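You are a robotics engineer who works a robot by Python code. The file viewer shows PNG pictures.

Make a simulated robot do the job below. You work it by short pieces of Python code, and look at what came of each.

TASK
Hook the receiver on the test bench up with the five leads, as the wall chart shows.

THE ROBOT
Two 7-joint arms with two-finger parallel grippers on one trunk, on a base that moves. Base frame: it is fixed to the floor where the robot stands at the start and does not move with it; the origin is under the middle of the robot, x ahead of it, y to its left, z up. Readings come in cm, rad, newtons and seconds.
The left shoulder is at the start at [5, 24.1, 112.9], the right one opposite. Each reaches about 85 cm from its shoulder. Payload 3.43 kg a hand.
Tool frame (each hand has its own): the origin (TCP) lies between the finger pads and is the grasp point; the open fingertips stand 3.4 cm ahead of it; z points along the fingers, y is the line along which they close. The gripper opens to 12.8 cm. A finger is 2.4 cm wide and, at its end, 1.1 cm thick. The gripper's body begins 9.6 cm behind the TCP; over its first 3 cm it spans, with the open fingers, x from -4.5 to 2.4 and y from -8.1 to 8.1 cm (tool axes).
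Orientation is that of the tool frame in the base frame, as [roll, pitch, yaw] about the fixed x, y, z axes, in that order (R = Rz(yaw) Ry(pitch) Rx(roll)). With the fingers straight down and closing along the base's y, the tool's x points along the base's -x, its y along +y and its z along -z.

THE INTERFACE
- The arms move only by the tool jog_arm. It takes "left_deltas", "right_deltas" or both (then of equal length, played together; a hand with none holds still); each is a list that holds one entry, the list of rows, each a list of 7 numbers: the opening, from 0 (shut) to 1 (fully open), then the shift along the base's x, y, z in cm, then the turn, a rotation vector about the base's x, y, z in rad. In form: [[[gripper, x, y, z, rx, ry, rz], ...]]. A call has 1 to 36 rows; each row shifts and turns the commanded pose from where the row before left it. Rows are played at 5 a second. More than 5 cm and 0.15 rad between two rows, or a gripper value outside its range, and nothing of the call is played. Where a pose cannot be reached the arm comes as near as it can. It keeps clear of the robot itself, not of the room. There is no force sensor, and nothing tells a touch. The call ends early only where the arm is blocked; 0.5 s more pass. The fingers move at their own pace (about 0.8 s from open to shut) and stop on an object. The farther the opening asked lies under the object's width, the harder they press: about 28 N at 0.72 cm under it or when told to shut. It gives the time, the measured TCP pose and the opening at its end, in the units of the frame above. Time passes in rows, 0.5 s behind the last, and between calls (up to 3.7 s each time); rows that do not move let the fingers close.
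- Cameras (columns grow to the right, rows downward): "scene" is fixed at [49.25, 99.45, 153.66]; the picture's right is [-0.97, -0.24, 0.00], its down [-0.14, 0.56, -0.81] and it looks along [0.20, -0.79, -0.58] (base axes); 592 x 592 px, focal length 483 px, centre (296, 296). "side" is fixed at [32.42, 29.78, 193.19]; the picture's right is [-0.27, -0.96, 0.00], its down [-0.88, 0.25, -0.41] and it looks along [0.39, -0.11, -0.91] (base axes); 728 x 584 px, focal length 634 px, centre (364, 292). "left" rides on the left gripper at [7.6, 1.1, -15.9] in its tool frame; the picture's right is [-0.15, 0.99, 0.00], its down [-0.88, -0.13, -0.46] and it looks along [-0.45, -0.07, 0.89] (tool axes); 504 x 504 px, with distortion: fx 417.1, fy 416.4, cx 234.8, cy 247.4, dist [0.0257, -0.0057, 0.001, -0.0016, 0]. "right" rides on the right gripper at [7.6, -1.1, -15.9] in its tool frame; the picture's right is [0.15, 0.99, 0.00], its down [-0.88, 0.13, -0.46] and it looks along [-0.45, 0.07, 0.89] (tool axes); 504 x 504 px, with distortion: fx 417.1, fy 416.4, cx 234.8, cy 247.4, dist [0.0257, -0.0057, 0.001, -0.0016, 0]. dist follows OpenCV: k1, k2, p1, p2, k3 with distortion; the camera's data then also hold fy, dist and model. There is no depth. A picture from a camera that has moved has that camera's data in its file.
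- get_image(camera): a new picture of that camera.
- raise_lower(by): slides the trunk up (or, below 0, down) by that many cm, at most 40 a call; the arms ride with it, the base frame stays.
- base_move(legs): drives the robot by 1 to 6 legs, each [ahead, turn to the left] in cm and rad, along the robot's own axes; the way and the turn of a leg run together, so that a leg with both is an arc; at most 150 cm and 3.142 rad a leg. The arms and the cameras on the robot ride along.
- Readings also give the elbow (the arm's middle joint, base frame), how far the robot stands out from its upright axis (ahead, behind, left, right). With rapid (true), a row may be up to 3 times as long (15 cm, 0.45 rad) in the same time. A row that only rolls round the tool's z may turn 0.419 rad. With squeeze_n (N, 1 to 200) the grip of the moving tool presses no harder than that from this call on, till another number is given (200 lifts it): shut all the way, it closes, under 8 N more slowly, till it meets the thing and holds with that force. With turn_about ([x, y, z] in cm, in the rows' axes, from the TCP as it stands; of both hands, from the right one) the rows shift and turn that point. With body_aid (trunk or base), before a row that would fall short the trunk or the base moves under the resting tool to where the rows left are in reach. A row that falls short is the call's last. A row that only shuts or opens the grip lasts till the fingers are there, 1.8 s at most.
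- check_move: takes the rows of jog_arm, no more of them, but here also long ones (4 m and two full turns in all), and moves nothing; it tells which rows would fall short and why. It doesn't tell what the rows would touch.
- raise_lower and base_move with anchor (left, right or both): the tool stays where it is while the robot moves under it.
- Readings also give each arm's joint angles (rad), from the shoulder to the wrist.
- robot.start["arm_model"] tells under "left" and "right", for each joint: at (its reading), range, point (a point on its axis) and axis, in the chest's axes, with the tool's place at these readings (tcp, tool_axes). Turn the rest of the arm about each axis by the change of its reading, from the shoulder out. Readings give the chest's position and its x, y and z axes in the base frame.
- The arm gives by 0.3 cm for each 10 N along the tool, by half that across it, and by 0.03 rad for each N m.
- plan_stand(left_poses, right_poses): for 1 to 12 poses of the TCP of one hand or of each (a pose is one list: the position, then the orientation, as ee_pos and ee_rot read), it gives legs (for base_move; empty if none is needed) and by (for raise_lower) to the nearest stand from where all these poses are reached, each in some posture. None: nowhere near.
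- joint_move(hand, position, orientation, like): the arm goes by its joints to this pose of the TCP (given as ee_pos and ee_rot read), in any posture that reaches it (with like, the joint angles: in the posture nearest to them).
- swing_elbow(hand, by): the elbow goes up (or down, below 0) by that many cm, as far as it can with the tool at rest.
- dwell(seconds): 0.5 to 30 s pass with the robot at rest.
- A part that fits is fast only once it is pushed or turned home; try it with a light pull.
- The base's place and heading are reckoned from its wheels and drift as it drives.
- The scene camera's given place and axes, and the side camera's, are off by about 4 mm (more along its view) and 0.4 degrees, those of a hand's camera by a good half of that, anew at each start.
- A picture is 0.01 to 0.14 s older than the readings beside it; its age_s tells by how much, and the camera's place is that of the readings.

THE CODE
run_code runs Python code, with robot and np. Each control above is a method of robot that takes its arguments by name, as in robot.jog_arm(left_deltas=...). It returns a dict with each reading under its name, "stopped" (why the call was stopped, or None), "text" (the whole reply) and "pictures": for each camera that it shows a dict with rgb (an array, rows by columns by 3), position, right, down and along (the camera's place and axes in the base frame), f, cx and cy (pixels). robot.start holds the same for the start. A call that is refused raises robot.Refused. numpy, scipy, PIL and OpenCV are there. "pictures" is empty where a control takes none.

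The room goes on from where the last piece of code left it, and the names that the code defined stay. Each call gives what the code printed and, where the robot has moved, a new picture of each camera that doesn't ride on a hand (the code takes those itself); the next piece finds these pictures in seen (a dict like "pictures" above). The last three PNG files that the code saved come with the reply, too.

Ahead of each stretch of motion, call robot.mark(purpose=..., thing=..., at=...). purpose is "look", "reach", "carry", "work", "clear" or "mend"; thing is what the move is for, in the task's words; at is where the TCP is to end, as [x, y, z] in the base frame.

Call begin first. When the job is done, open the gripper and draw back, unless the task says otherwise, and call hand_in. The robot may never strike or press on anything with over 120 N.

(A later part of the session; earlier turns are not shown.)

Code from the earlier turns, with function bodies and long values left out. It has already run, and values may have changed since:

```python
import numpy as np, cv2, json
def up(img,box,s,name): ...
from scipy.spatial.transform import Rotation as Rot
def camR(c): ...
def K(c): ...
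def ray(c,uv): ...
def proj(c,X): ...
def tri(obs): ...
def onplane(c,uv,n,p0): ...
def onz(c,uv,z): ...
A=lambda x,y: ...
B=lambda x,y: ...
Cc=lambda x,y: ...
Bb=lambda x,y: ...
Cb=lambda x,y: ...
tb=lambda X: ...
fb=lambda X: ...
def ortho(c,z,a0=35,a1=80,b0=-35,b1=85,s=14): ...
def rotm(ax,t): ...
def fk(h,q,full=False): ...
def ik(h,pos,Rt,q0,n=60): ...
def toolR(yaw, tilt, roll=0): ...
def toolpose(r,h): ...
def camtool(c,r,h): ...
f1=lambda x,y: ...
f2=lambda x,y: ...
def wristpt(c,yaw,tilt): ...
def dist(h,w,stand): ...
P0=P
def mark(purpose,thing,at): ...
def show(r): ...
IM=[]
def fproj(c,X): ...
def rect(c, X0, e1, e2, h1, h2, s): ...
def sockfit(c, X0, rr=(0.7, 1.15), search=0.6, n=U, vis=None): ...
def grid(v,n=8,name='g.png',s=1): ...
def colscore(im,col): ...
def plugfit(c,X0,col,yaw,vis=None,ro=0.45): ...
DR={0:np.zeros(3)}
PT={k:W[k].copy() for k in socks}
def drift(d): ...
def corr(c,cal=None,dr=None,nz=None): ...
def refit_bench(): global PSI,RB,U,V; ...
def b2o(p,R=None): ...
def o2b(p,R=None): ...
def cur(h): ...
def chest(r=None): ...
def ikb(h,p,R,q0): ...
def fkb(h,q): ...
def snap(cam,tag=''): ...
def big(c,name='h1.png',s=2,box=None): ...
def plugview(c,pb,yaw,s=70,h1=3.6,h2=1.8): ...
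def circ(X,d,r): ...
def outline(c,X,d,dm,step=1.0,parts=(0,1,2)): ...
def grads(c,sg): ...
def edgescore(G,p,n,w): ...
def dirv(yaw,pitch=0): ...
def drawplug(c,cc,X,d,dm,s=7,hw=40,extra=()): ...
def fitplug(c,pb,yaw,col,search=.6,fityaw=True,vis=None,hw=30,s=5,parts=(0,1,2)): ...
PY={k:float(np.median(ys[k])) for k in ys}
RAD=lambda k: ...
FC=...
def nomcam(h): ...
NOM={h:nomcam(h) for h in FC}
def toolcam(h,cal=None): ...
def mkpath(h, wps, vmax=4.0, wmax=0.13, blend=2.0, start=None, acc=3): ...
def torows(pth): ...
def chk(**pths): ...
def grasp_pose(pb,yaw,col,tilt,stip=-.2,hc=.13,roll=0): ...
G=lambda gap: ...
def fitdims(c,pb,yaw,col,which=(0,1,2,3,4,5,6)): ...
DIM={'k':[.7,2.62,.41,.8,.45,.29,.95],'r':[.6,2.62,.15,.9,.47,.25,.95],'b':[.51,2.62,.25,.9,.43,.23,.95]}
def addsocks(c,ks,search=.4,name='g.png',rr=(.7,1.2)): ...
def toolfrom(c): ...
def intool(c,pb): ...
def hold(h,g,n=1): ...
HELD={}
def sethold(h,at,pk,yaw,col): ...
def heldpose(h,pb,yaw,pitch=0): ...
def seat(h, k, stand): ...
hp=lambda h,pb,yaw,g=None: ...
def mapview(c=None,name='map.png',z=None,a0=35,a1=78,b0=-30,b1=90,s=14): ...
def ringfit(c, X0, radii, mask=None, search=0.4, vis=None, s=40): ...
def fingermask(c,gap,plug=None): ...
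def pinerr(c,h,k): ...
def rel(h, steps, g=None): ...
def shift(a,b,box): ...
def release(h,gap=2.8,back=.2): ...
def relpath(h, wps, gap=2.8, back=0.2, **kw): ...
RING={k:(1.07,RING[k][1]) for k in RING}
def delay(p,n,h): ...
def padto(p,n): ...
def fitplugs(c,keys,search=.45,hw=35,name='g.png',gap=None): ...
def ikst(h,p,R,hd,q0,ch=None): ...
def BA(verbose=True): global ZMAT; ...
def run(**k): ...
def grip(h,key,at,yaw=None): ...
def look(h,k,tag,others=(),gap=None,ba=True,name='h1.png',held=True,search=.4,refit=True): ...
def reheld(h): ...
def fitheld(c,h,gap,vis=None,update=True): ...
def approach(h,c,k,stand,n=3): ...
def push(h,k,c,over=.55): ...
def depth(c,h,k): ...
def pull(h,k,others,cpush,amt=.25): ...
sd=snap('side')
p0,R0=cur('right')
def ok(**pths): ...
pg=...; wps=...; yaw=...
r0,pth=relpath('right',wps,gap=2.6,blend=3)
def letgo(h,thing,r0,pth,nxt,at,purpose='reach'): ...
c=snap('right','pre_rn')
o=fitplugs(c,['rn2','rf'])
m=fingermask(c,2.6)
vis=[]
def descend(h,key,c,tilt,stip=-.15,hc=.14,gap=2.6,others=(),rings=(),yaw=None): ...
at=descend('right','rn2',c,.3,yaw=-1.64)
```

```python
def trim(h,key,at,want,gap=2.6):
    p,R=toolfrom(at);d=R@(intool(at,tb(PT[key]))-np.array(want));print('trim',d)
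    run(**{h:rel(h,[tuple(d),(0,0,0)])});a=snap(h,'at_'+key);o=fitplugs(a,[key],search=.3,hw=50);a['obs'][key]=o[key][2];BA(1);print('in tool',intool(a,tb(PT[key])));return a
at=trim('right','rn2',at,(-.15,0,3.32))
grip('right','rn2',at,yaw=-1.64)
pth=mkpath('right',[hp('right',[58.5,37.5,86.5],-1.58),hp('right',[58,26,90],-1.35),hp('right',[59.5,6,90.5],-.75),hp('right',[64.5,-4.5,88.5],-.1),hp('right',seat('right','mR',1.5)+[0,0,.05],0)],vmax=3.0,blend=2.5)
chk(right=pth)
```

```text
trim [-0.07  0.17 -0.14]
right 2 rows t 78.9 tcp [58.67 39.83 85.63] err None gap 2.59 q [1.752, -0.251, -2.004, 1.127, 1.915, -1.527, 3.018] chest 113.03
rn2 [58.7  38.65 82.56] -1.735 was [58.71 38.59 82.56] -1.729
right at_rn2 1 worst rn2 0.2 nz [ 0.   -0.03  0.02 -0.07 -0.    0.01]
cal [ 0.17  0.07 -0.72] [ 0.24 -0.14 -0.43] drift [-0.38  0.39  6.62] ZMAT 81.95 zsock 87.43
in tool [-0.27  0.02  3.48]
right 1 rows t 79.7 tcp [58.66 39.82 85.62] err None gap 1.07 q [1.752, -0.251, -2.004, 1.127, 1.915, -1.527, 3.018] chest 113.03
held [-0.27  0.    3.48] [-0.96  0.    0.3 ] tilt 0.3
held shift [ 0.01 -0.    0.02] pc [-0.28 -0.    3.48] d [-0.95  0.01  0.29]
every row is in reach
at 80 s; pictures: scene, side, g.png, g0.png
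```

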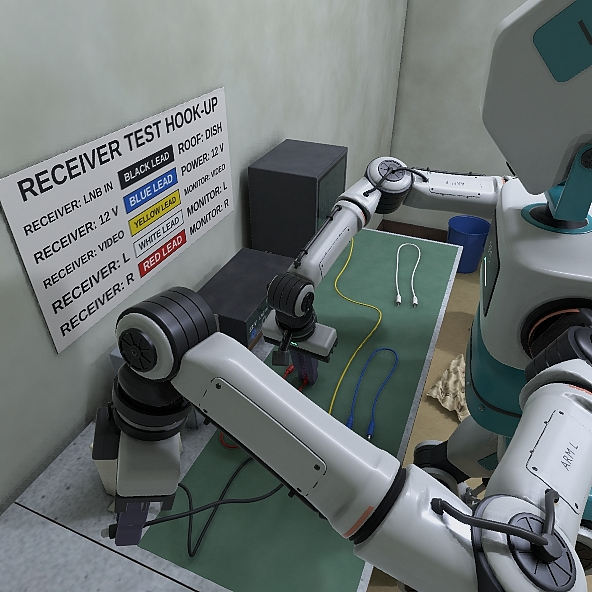

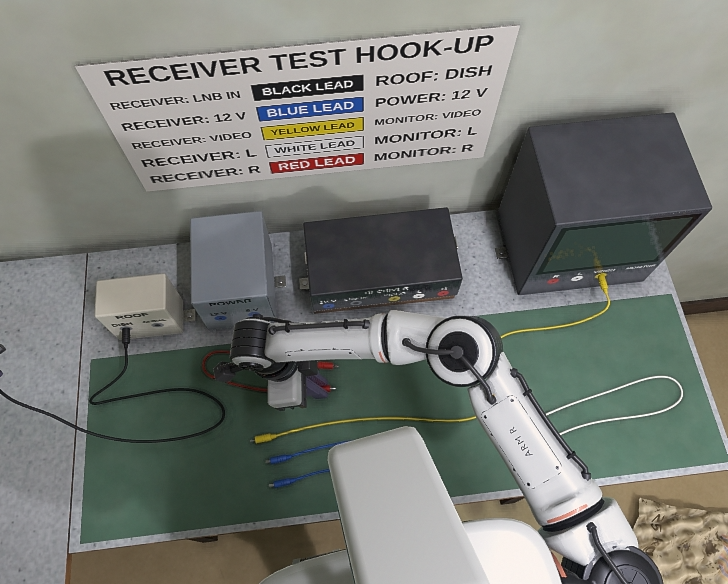

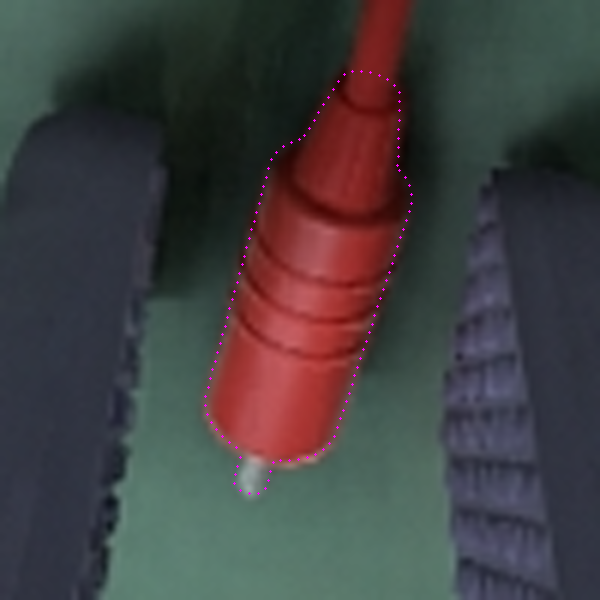

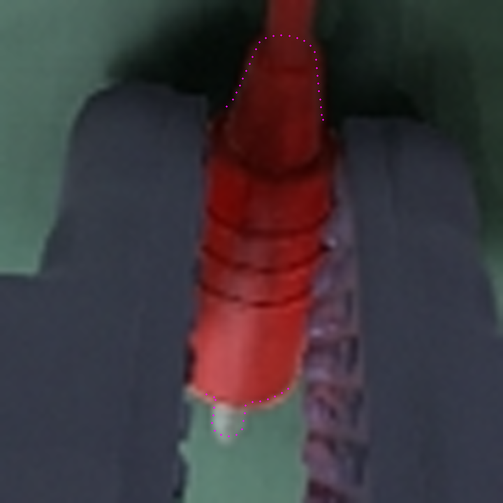

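```python
def o2bs(p,s):
    Rd,td=drift(DR[s]);return tb(Rd@np.array(p)+td)
for x in IM[4:]:
    r=x['r'];h=x['cam']
    if h+'_ee_pos' not in r: continue
    raw=dict(x);raw.pop('nz',None);cw=dict(raw);ctn=NOM[h];R=camR(cw).T@camR(ctn);pc_=o2bs(cw['position']-R@ctn['position'],x['st'])
    pr_=o2bs(r[h+'_ee_pos'],x['st']);c_,Rc=chest(r);pf=o2bs(Rc@fk(h,r[h+'_joint angles'])[0]+c_,x['st'])
    print(h[0],x['tag'].ljust(10),'read',pr_,'cam-read',pc_-pr_,'fk-read',pf-pr_,'nz',x.get('nz',np.zeros(6))[:3])
```

```text
r rw         read [ 47.97  -5.18 104.04] cam-read [-0.07 -0.07  0.01] fk-read [-0.11  0.01 -0.09] nz [ 0.02 -0.03  0.01]
l pre_k2     read [64.21 18.2  91.45] cam-read [0.05 0.01 0.15] fk-read [0.09 0.08 0.13] nz [-0.05  0.01 -0.05]
l at_k2      read [64.61 19.66 85.59] cam-read [ 0.19 -0.13 -0.13] fk-read [ 0.12 -0.04  0.05] nz [-0.06  0.04  0.07]
l grip_k2    read [64.67 19.58 85.7 ] cam-read [ 0.02 -0.11 -0.09] fk-read [ 0.06 -0.01  0.04] nz [0. 0. 0.]
l pre_dish   read [67.56 72.23 90.19] cam-read [0.14 0.1  0.01] fk-read [0.01 0.23 0.02] nz [-0.03  0.08 -0.05]
r look_k1    read [ 47.98  -5.19 104.04] cam-read [-0.06 -0.07  0.01] fk-read [-0.01  0.06  0.  ] nz [0. 0. 0.]
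l pre_dish2  read [68.66 72.32 90.1 ] cam-read [0.04 0.1  0.02] fk-read [ 0.08  0.01 -0.11] nz [ 0.04 -0.08  0.04]
l in_dish1   read [69.61 72.33 90.32] cam-read [ 0.12 -0.   -0.07] fk-read [-0.06 -0.11  0.06] nz [-0.05 -0.05 -0.01]
l in_dish2   read [70.36 72.23 90.38] cam-read [-0.04  0.07 -0.1 ] fk-read [-0.11 -0.    0.06] nz [ 0.04 -0.01  0.03]
l in_dish3   read [70.37 72.21 90.38] cam-read [ 0.05  0.03 -0.04] fk-read [-0.04  0.06 -0.04] nz [-0.03  0.04 -0.04]
l pull_dish  read [70.31 72.21 90.34] cam-read [ 0.01  0.06 -0.02] fk-read [ 0.02  0.01 -0.06] nz [-0.02  0.01 -0.02]
l pull_dish2 read [70.26 72.26 90.26] cam-read [-0.    0.09 -0.17] fk-read [ 0.02 -0.01  0.03] nz [ 0.07 -0.1   0.11]
r look_k1b   read [ 47.95  -5.19 104.06] cam-read [ 0.   -0.06 -0.  ] fk-read [ 0.12 -0.07 -0.09] nz [ 0.03 -0.04 -0.01]
l rel_dish   read [70.15 72.2  90.17] cam-read [-0.    0.08  0.07] fk-read [ 0.03 -0.    0.15] nz [ 0.03 -0.    0.02]
l pre_k1     read [67.98 20.96 91.46] cam-read [-0.09 -0.17 -0.06] fk-read [ 0.01 -0.17 -0.02] nz [ 0.05  0.04 -0.03]
l at_k1      read [70.05 20.8  85.52] cam-read [ 0.03 -0.13  0.15] fk-read [ 0.02 -0.1   0.13] nz [-0.05  0.05 -0.08]
l grip_k1    read [70.06 20.79 85.51] cam-read [ 0.02 -0.12  0.15] fk-read [ 0.02 -0.09  0.14] nz [0. 0. 0.]
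r pre_y1     read [55.58 47.21 91.32] cam-read [ 0.03 -0.04  0.1 ] fk-read [ 0.12  0.01 -0.  ] nz [-0.05 -0.02 -0.04]
r at_y1      read [55.18 48.46 87.6 ] cam-read [-0.06 -0.09 -0.08] fk-read [ 0.22 -0.05 -0.07] nz [ 0.05 -0.01  0.  ]
r at_y1b     read [55.19 48.37 87.6 ] cam-read [ 0.11 -0.11  0.05] fk-read [ 0.14 -0.12 -0.01] nz [-0.02  0.02 -0.03]
r at_y1      read [55.19 49.16 85.66] cam-read [ 0.04 -0.11 -0.06] fk-read [ 0.12 -0.18  0.14] nz [-0.05  0.01  0.09]
r grip_y1    read [55.19 49.16 85.65] cam-read [ 0.04 -0.11 -0.05] fk-read [ 0.12 -0.18  0.15] nz [0. 0. 0.]
r pre_mV     read [ 67.35 -14.62  90.52] cam-read [ 0.18 -0.12 -0.07] fk-read [ 0.18 -0.15 -0.01] nz [-0.04  0.08  0.05]
r in_mV1     read [ 68.96 -14.58  90.55] cam-read [0.06 0.14 0.03] fk-read [-0.   -0.01 -0.01] nz [-0.04 -0.12 -0.07]
r in_mV2     read [ 70.13 -14.43  90.6 ] cam-read [-0.04 -0.09  0.12] fk-read [0.09 0.04 0.03] nz [ 0.02  0.02 -0.02]
r pull_mV    read [ 70.09 -14.43  90.57] cam-read [-0.04 -0.01  0.04] fk-read [-0.09 -0.12 -0.07] nz [ 0.06 -0.05  0.01]
r rel        read [ 70.01 -14.43  90.66] cam-read [ 0.16 -0.03 -0.05] fk-read [ 0.08  0.06 -0.1 ] nz [0. 0. 0.]
r pre_rn     read [59.02 41.68 91.53] cam-read [ 0.05 -0.09 -0.23] fk-read [ 0.06  0.04 -0.08] nz [-0.    0.01  0.06]
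r at_rn2     read [58.83 39.6  85.68] cam-read [-0.07 -0.1   0.17] fk-read [-0.05 -0.15  0.12] nz [ 0.1   0.03 -0.03]
r at_rn2     read [58.67 39.82 85.63] cam-read [0.1  0.09 0.15] fk-read [-0.07 -0.08  0.02] nz [ 0.   -0.03  0.02]
r grip_rn2   read [58.66 39.82 85.62] cam-read [0.11 0.1  0.14] fk-read [-0.06 -0.08  0.03] nz [0. 0. 0.]
at 80 s; pictures: none, as the robot has not moved
```

```python
def fuse(x):
    # move the picture's pose to the mean of the camera's, the tool's and the joints' readings
    r=x['r'];h=x['cam']
    if x.get('fused') or h+'_ee_pos' not in r: return
    ctn=NOM[h];R=camR(x).T@camR(ctn);pc_=x['position']-R@ctn['position'];pr_,Rr_=toolpose(r,h);c_,Rc=chest(r);pf=Rc@fk(h,r[h+'_joint angles'])[0]+c_
    touch=x['tag'].startswith(('in_','pull'))
    p=(pc_+pr_)/2 if touch else .38*pc_+.38*pr_+.24*pf
    Rm=Rot.from_matrix([R,Rr_]).mean().as_matrix();Rcam=Rm@camR(ctn).T
    x['raw']={k:x[k] for k in('position','right','down','along')}
    x.update(position=p+Rm@ctn['position'],right=Rcam[:,0],down=Rcam[:,1],along=Rcam[:,2],fused=True)
NOMF={h:nomcam(h) for h in FC};nomcam=lambda h:NOMF[h];NOM.update(NOMF)
for x in [P0['left'],P0['right']]+IM: fuse(x)
_snap=snap
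def snap(cam,tag=''):
    c=_snap(cam,tag)
    if cam in FC: fuse(c)
    return c
BA(3);reheld('right');print(HELD['right']['pc'])
print('zsock-zmat',PT['dish'][2]-ZMAT,[ (x['tag'],x['nz'][:3]) for x in IM if 'nz' in x][-14:])
pth=mkpath('right',[hp('right',[58.5,37.5,86.5],-1.58),hp('right',[58,26,90],-1.35),hp('right',[59.5,6,90.5],-.75),hp('right',[64.5,-4.5,88.5],-.1),hp('right',seat('right','mR',1.2),0)],vmax=3.0,blend=2.5)
mark('carry','red lead',b2o(pth[1][-1][0]))
run(right=pth)
mapview(snap('side'),b0=-30,b1=95,a0=35,s=13)
c=look('right','mR','pre_mR',['mR','mL'],ba=False)
```

```text
right pre_rn 3 worst rn2 0.4 nz [-0.04  0.02  0.    0.05  0.19  0.03]
right at_rn2 1 worst rn2 0.1 nz [ 0.02  0.   -0.    0.01 -0.05  0.01]
right at_rn2 1 worst rn2 0.2 nz [ 0.03 -0.02  0.01 -0.04 -0.06  0.03]
cal [ 0.17  0.08 -0.7 ] [ 0.23 -0.14 -0.4 ] drift [-0.4  0.4  6.2] ZMAT 81.97 zsock 87.45
[-0.23 -0.    3.35]
zsock-zmat 5.476957661456964 [('rel_dish', array([0.03, 0.01, 0.02])), ('pre_k1', array([-0.  ,  0.02, -0.07])), ('at_k1', array([-0.03,  0.02, -0.03])), ('pre_y1', array([-0.06, -0.02, -0.01])), ('at_y1', array([-0.02, -0.03, -0.02])), ('at_y1b', array([ 0.01,  0.01, -0.02])), ('at_y1', array([-0.05, -0.  ,  0.03])), ('pre_mV', array([-0.01,  0.04,  0.04])), ('in_mV1', array([-0.02, -0.04, -0.04])), ('in_mV2', array([0.01, 0.01, 0.  ])), ('pull_mV', array([ 0.03, -0.02,  0.01])), ('pre_rn', array([-0.04,  0.02,  0.  ])), ('at_rn2', array([ 0.02,  0.  , -0.  ])), ('at_rn2', array([ 0.03, -0.02,  0.01]))]
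right 21 rows t 84.3 tcp [68.02 -5.32 90.56] err [ 0.22  0.08 -0.02 -2.46  2.54  3.43] gap 1.07 q [2.058, 1.29, -2.135, 1.868, 1.477, -1.211, 0.686] chest 112.8
held shift [-0.01  0.   -0.03] pc [-0.22 -0.    3.34] d [-0.95 -0.    0.29]
mR ring off [-0.01 -0.02] [222.94 261.75]
mL ring off [-0.01 -0.02] [142.22 251.85]
pin tip minus socket [-1.    0.04 -0.06] axis yaw,pitch [ 0. -0.]
at 84 s; pictures: scene, side, map.png, g.png, h1.png
```

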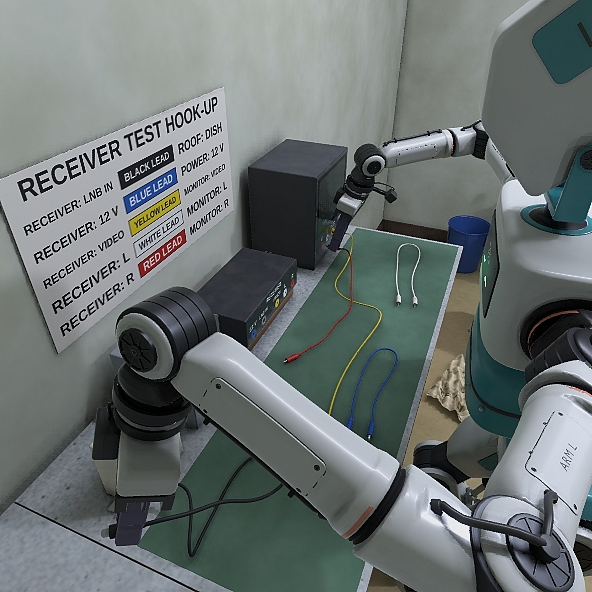

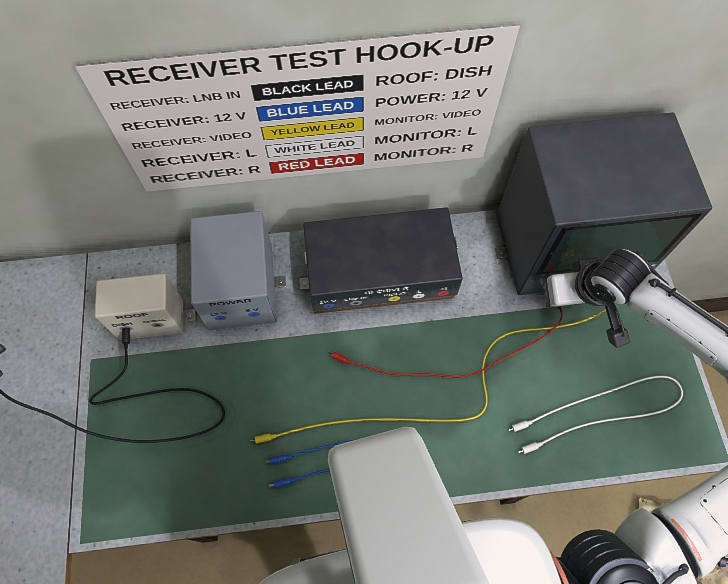

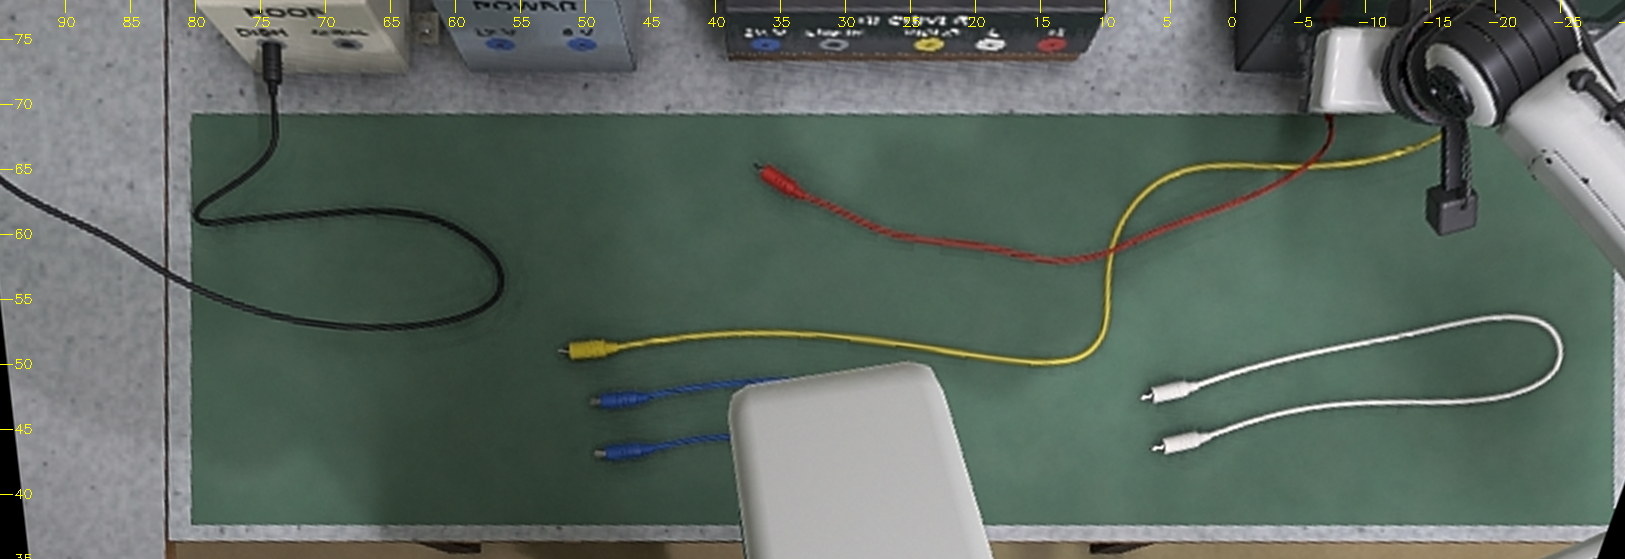

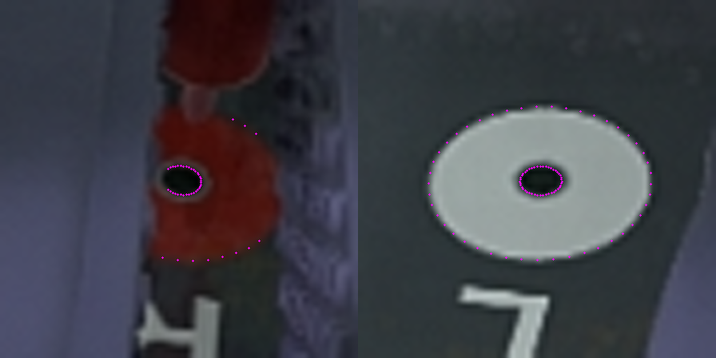

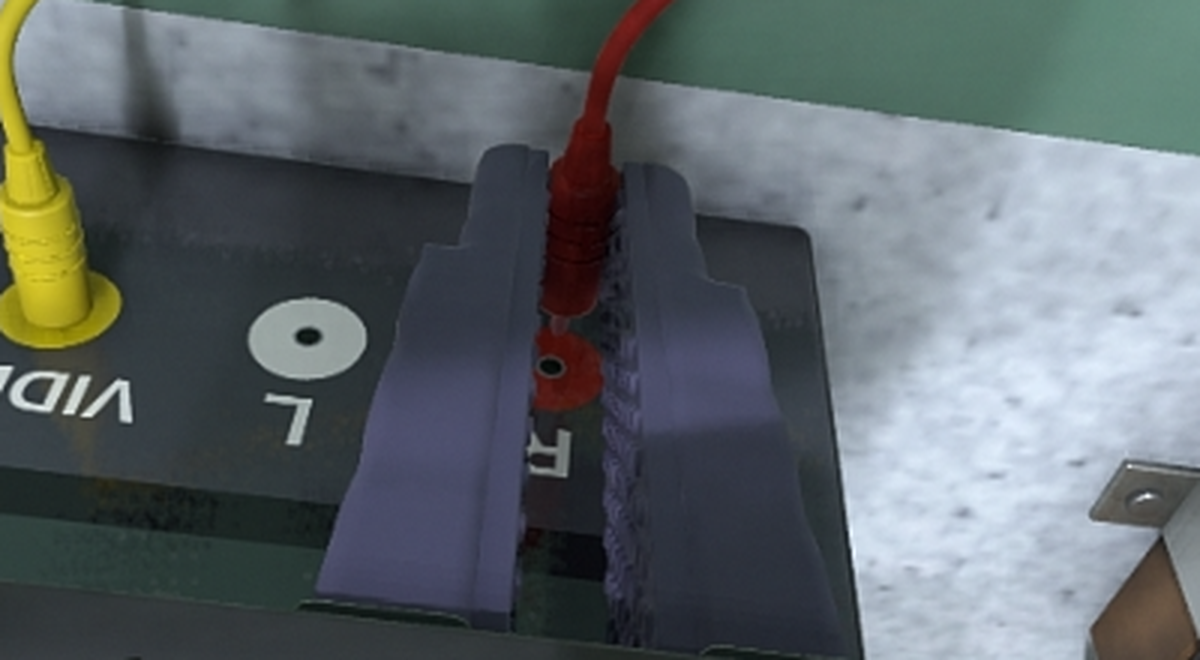

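```python
BA(1);reheld('right');c['pe']=pinerr(c,'right','mR')
mark('work','red lead',b2o(heldpose('right',seat('right','mR',-.9),0)[0]))
def push(h,k,c,over=.5):
    e=c['pe'];dm=DIM[HELD[h]['col']];tot=-e[0]+dm[3]+over;first=min(.45*-e[0],.5);n=int(np.ceil((tot-first)/.3))
    steps=[(first,-e[1],-e[2]+.02)]+[((tot-first)/n,0,0)]*n+[(0,0,0)]
    run(**{h:rel(h,steps)});HELD[h]['cmd']=e[0]+tot
push('right','mR',c)
cpush=c=look('right','mR','in_mR',['mL']);print('depth',depth(c,'right','mR'))
```

```text
right pre_mR 2 worst mR 0.3 nz [ 0.    0.01  0.02  0.02 -0.04 -0.03]
cal [ 0.17  0.08 -0.7 ] [ 0.23 -0.14 -0.4 ] drift [-0.4   0.4   6.27] ZMAT 81.97 zsock 87.44
pin tip minus socket [-1.    0.06 -0.04] axis yaw,pitch [ 0. -0.]
right 9 rows t 86.3 tcp [69.8  -5.45 90.65] err None gap 1.07 q [2.028, 1.227, -2.119, 1.778, 1.518, -1.201, 0.651] chest 112.85
held shift [ 0.06 -0.    0.01] pc [-0.28 -0.    3.36] d [-0.95  0.01  0.29]
mL ring off [-0.07  0.08] [142.16 228.2 ]
right in_mR 1 worst mL 0.2 nz [-0.02  0.06 -0.03  0.21  0.07  0.02]
cal [ 0.17  0.08 -0.7 ] [ 0.23 -0.15 -0.4 ] drift [-0.4  0.4  6.3] ZMAT 81.97 zsock 87.45
pin tip minus socket [0.72 0.03 0.  ] axis yaw,pitch [ 0.   -0.01]
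depth 0.7527505642484869
at 86 s; pictures: scene, side, g.png, h1.png
```

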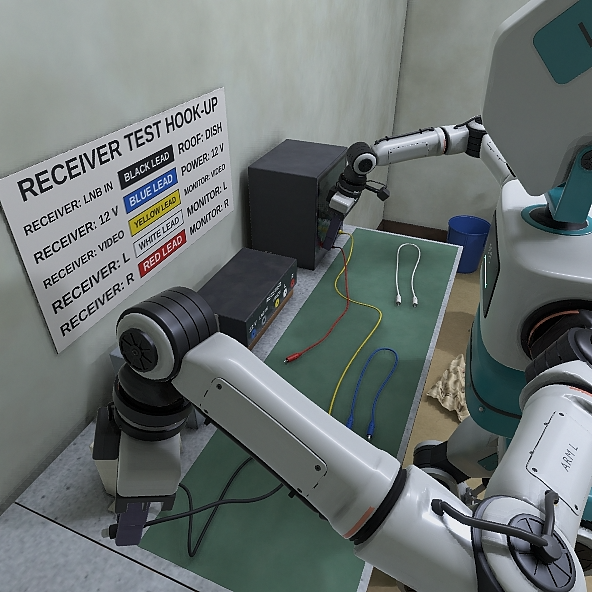

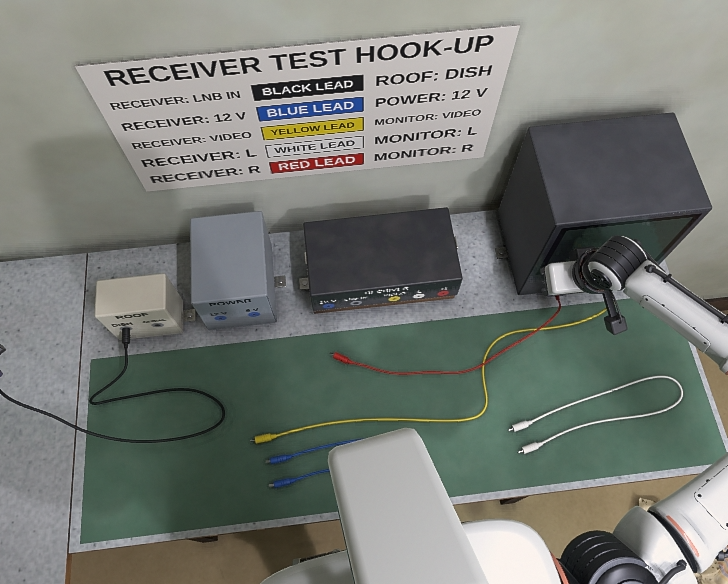

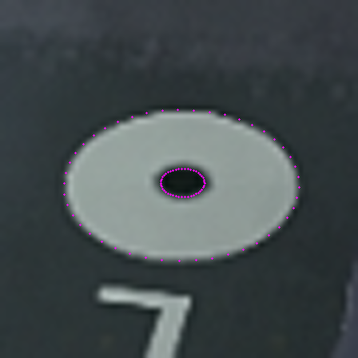

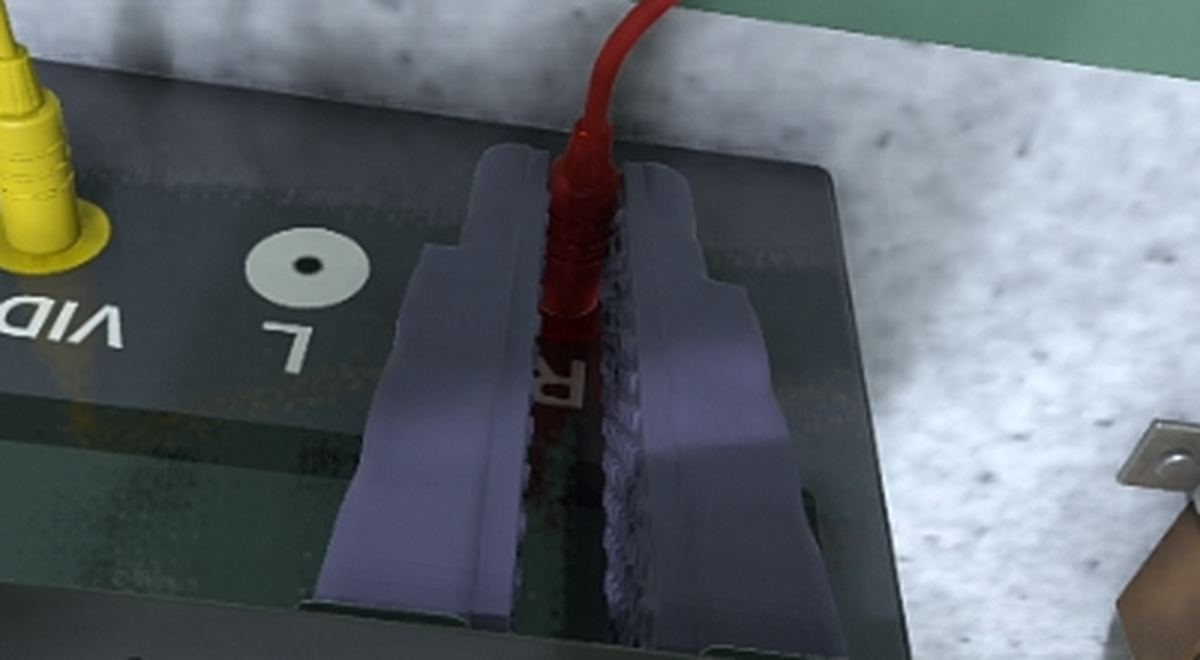

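```python
def crop(c,box=(205,175,255,275),s=9,g=.55):
    im=c['rgb'][box[1]:box[3],box[0]:box[2]].astype(float);im=(im/255)**g*255
    return cv2.resize(im.astype(np.uint8),None,fx=s,fy=s,interpolation=cv2.INTER_CUBIC)
tg=lambda t:[x for x in IM if x['tag']==t][-1]
grid([crop(tg(t)) for t in('pre_mV','in_mV2','pre_mR','in_mR')],4,'g.png')
```

```text
at 86 s; pictures: g.png
```

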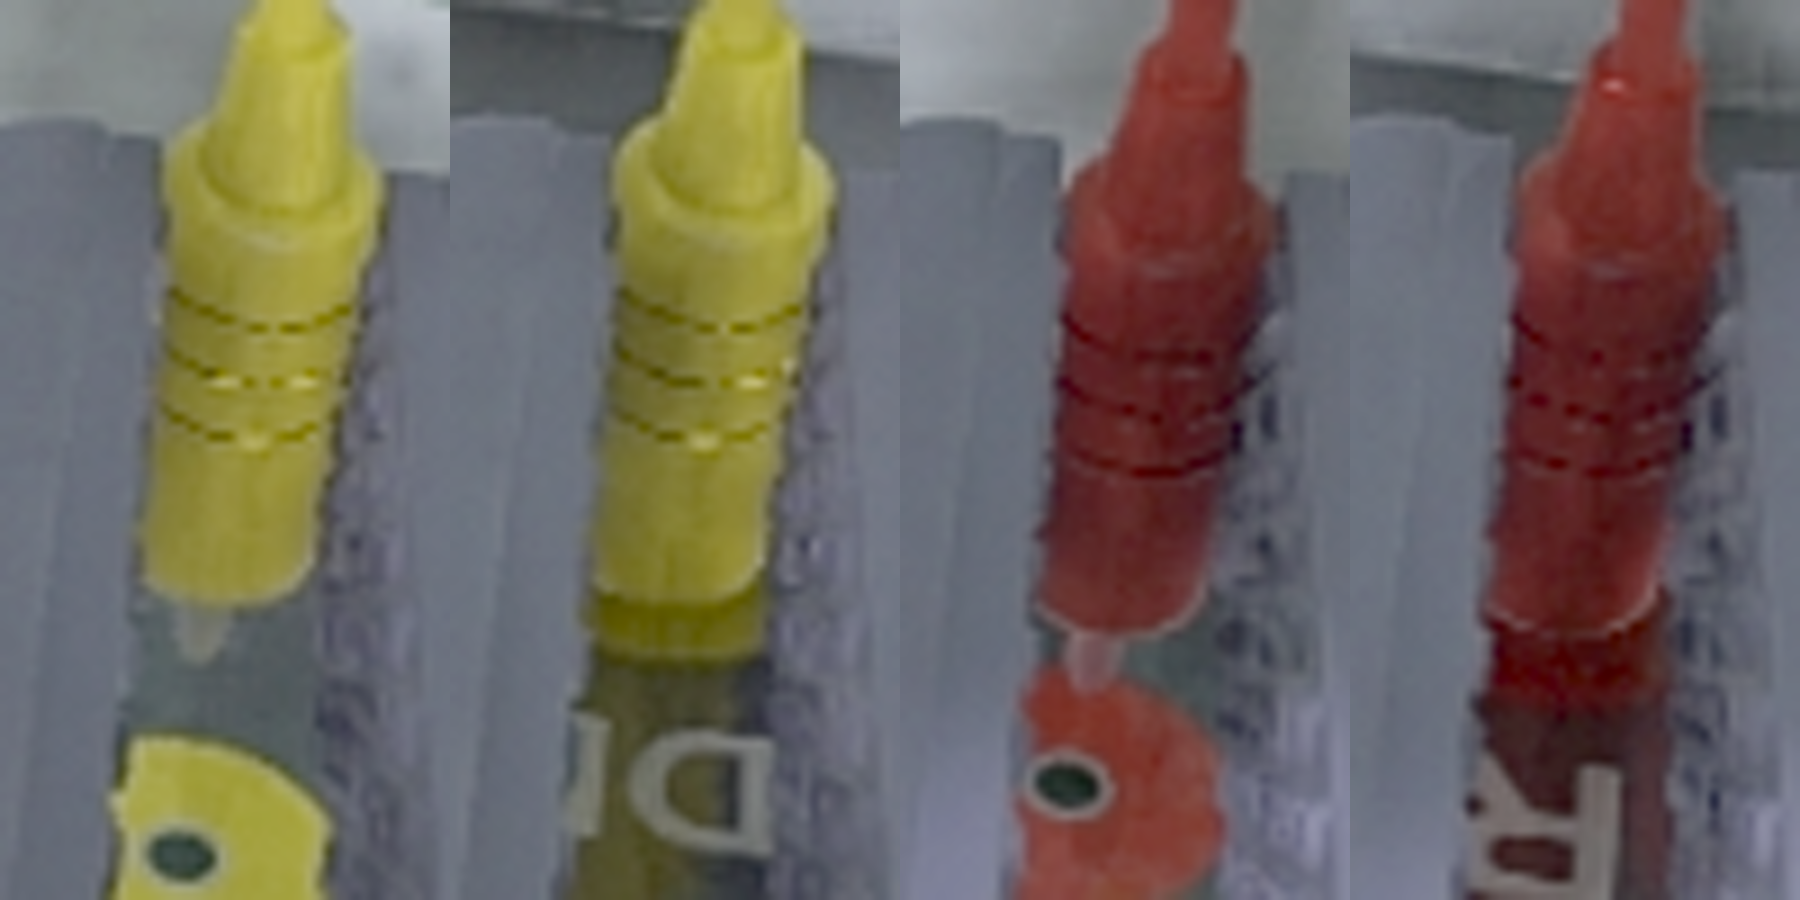

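```python
run(right=rel('right',[(.3,0,0),(0,0,0),(0,0,0)]));HELD['right']['cmd']+=.3
cpush=c=look('right','mR','in_mR2',['mL'],refit=False);print('depth',depth(c,'right','mR'))
grid([crop(tg(t)) for t in('in_mV2','in_mR','in_mR2')],3,'g.png')
```

```text
right 3 rows t 86.9 tcp [69.99 -5.34 90.56] err None gap 1.07 q [2.023, 1.22, -2.117, 1.768, 1.522, -1.199, 0.648] chest 112.74
mL ring off [0.03 0.03] [142.12 226.11]
right in_mR2 1 worst mL 0.1 nz [-0.02 -0.02 -0.01 -0.01  0.04 -0.07]
cal [ 0.17  0.08 -0.7 ] [ 0.23 -0.15 -0.4 ] drift [-0.4   0.4   6.21] ZMAT 81.97 zsock 87.45
pin tip minus socket [ 0.94  0.01 -0.08] axis yaw,pitch [ 0.   -0.01]
depth 0.9036082620483228
at 87 s; pictures: scene, side, h1.png, g.png
```

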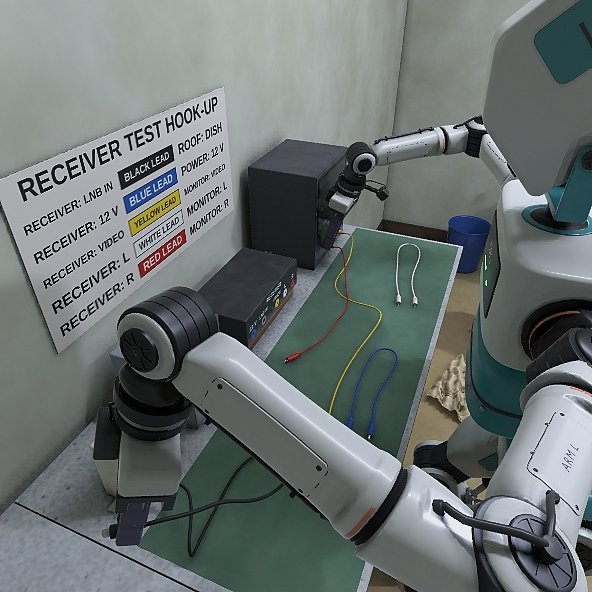

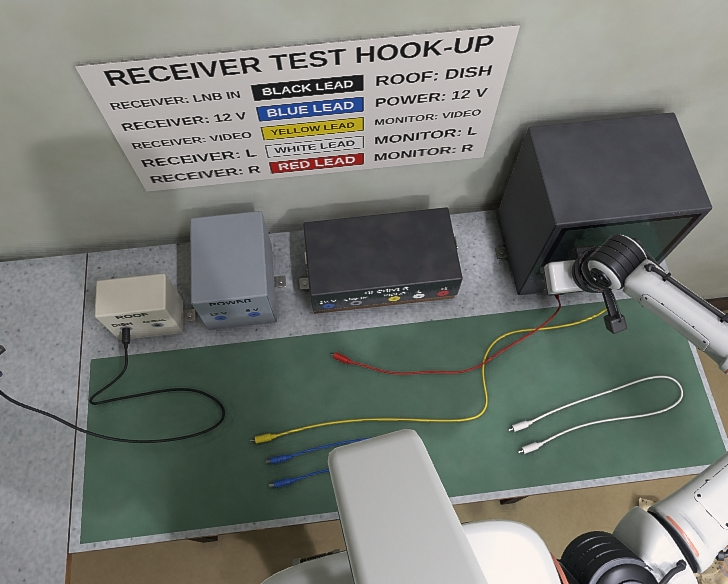

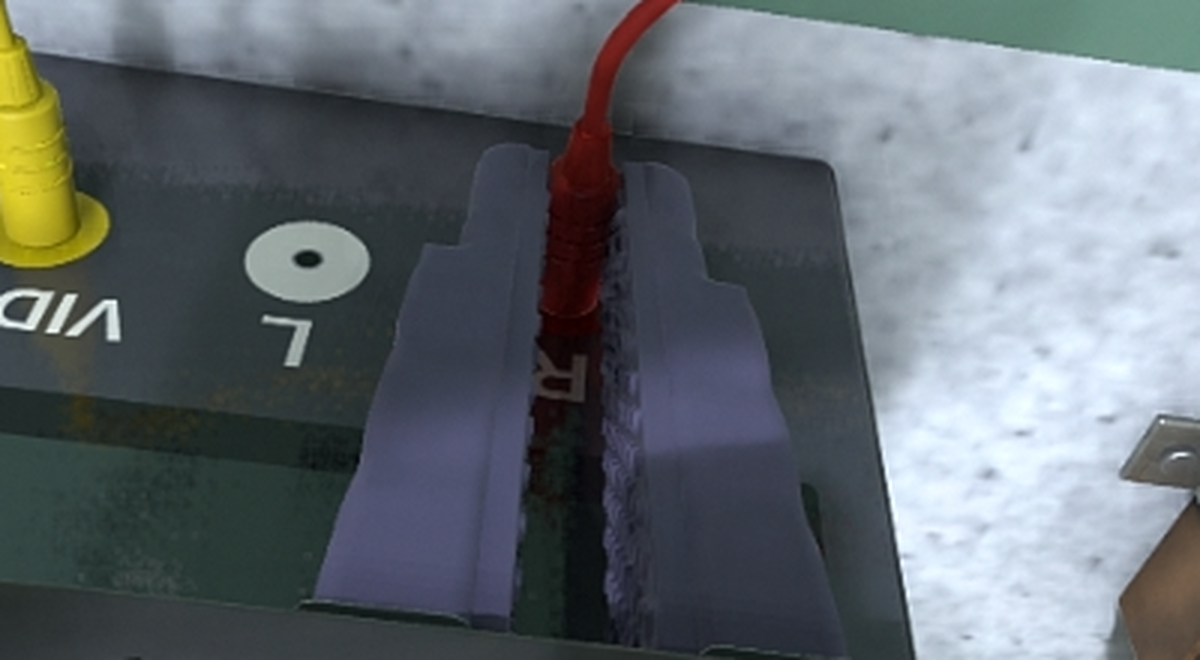

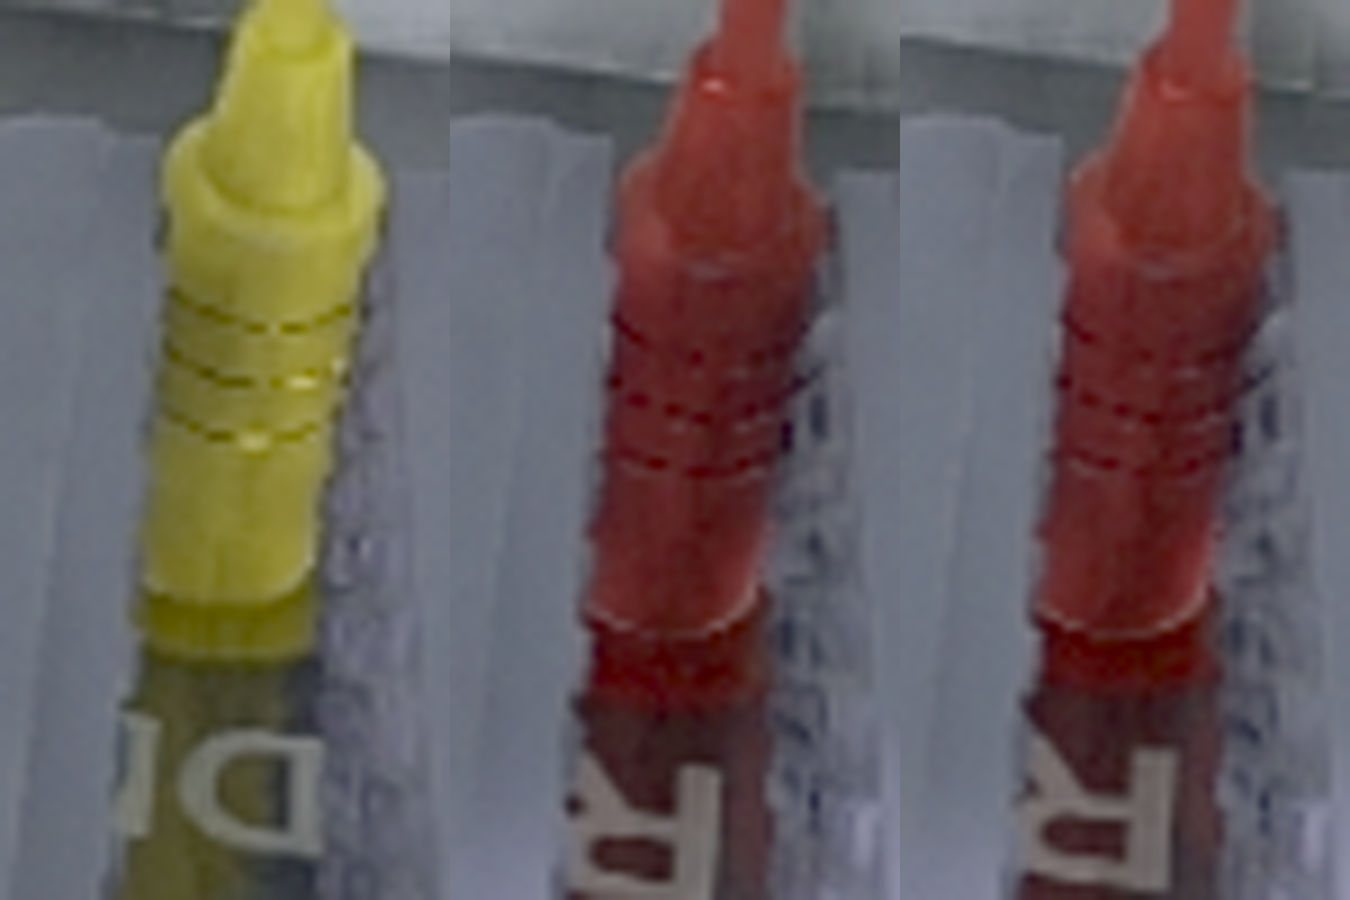

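```python
c=pull('right','mR',['mL'],cpush,amt=.13)
grid([crop(tg(t)) for t in('in_mR2','pull_mR')],2,'g.png',.7)
for t in('pre_mV','in_mV1','in_mV2','pull_mV','pre_mR','in_mR','in_mR2','pull_mR'):
    x=tg(t);print(t,np.round(np.arcsin(toolfrom(x)[1][0,2]),4),x['r']['chest position'],x['r']['chest axes'][0])
```

```text
depth pressed 0.9 of 0.9 back 0.93
right 3 rows t 87.6 tcp [69.73 -5.34 90.4 ] err None gap 1.07 q [2.028, 1.244, -2.115, 1.803, 1.491, -1.19, 0.668] chest 112.85
held shift [ 0.06 -0.    0.02] pc [-0.28 -0.01  3.36] d [-0.95  0.01  0.29]
mL ring off [ 0.04 -0.17] [142.08 226.26]
right pull_mR 1 worst mL 0.3 nz [ 0.06 -0.06  0.08 -0.29 -0.17  0.08]
cal [ 0.17  0.08 -0.7 ] [ 0.23 -0.14 -0.4 ] drift [-0.4   0.4   6.29] ZMAT 81.97 zsock 87.44
pin tip minus socket [ 0.89  0.02 -0.02] axis yaw,pitch [0.   0.01]
depth pulled 0.87 px [array([-0.05,  0.15])]
pre_mV 0.298 [21.06, 27.33, 113.18] [0.9982, -0.0596, 0.0]
in_mV1 0.3061 [21.02, 27.49, 113.53] [0.9982, -0.0596, 0.0]
in_mV2 0.2936 [20.92, 27.48, 113.44] [0.9982, -0.0598, 0.0015]
pull_mV 0.3066 [20.98, 27.4, 113.41] [0.9982, -0.0593, -0.0002]
pre_mR 0.2975 [20.97, 27.43, 112.8] [0.9982, -0.0597, -0.0001]
in_mR 0.2849 [20.87, 27.45, 112.85] [0.9982, -0.0596, 0.0006]
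in_mR2 0.2848 [20.74, 27.55, 112.74] [0.9982, -0.0598, 0.0013]
pull_mR 0.3064 [21.15, 27.45, 112.85] [0.9982, -0.0592, -0.001]
at 88 s; pictures: scene, side, h1.png, g.png
```

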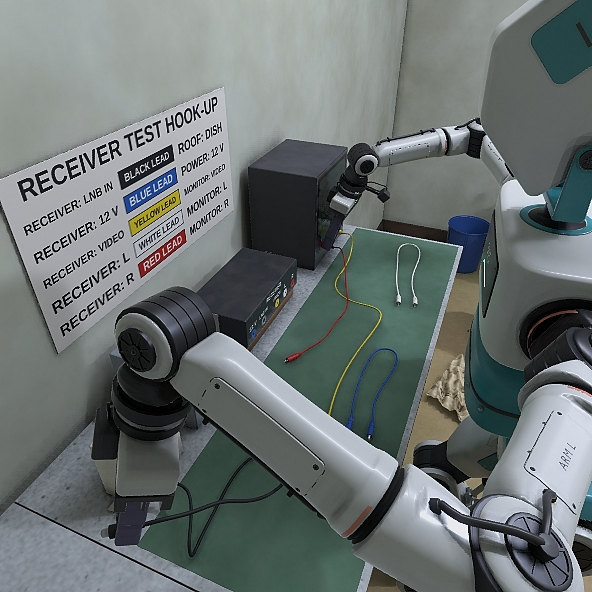

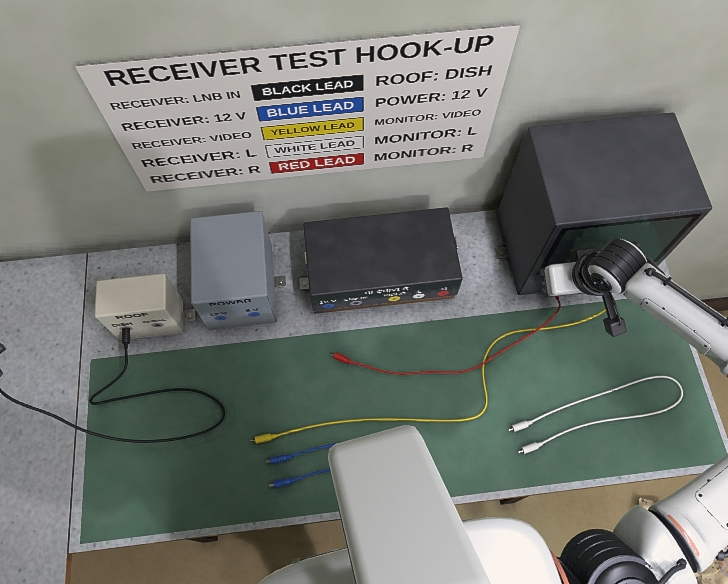

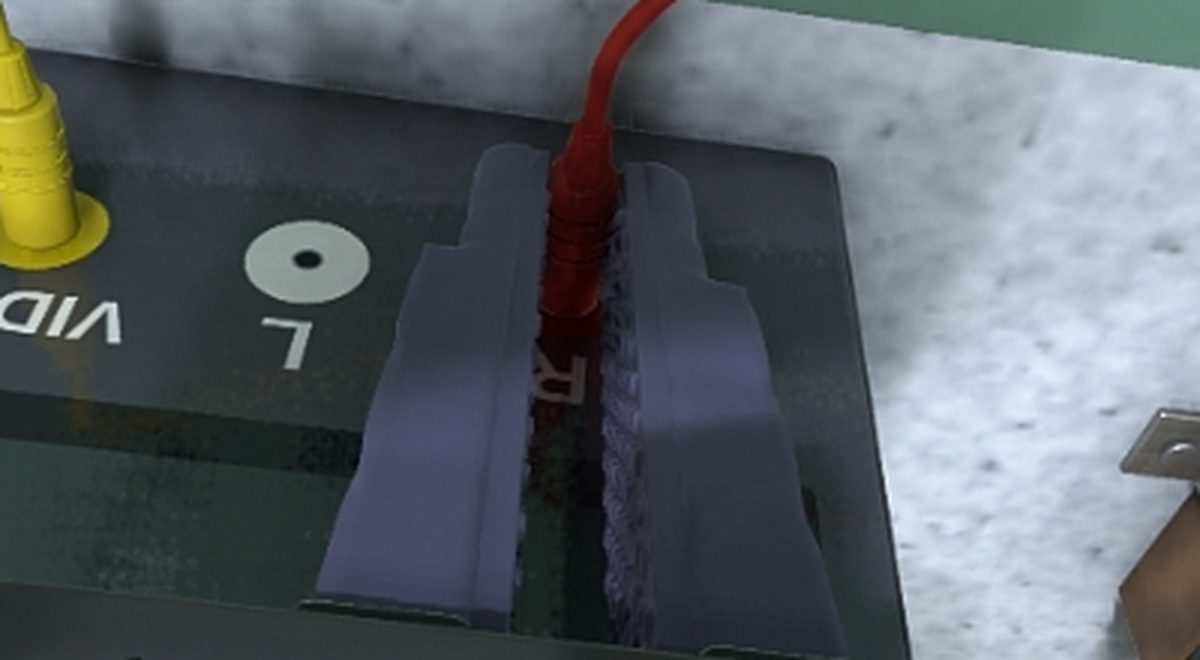

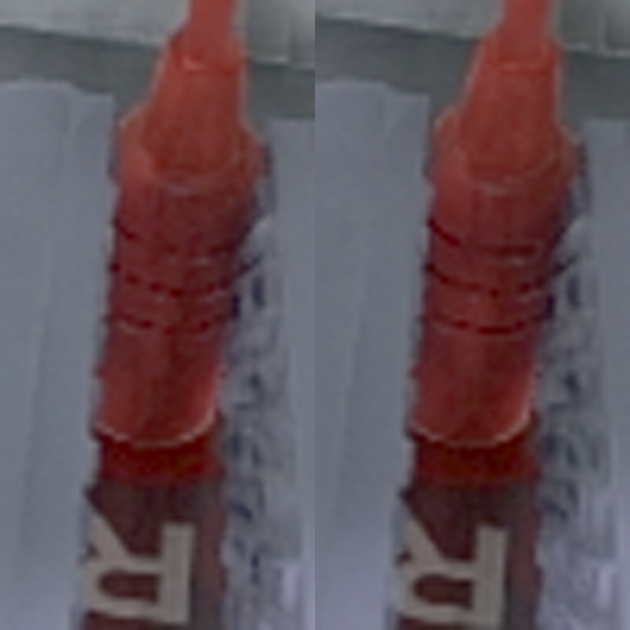

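```python
def locate(key,p,y,search=.9):
    sd=snap('side');vis=[];p,y,uv=fitplug(sd,[p[0],p[1],ZMAT+RAD(key)],y,key[0],search=search,vis=vis,hw=22,s=8);PT[key]=fb(p);PY[key]=y;print(key,p,y);grid(vis,1,'g.png');return p,y
locate('rf2',(64,35),.95)
p0,R0=cur('right')
pg,Rg=grasp_pose(tb(PT['rf2']),PY['rf2'],'r',.25,stip=-.15);pre=pg-Rg[:,2]*6
wps=[(p0-R0[:,2]*5,None,None),(np.array([63.5,8,96.5]),toolR(.25,.28),None),(pre+[-1,-5,3],Rg,None),(pre,Rg,None)]
r0,pth=relpath('right',wps+[(pg,Rg,None)],gap=2.6,blend=3)
if ok(right=pth):
    r0,pth=relpath('right',wps,gap=2.6,blend=3)
    letgo('right','red lead',r0,pth,'red lead',pg)
    c=snap('right','pre_rf');big(c,'h1.png',1.5);o=fitplugs(c,['rf2'],search=.6)
else: chk(right=pth)
```

```text
rf2 [64.04 34.88 82.57] 0.9905859234292368
right 14 rows t 91.9 tcp [62.79 32.9  91.78] err [ 0.11  0.09  0.29 -5.53  4.33 -3.98] gap 2.57 q [1.871, 0.396, -1.876, 1.761, 1.709, -1.119, 0.445] chest 112.94
rf2 [64.01 34.8  82.57] 1.017 was [64.04 34.88 82.57] 0.991
at 92 s; pictures: scene, side, g0.png, h1.png, g.png
```

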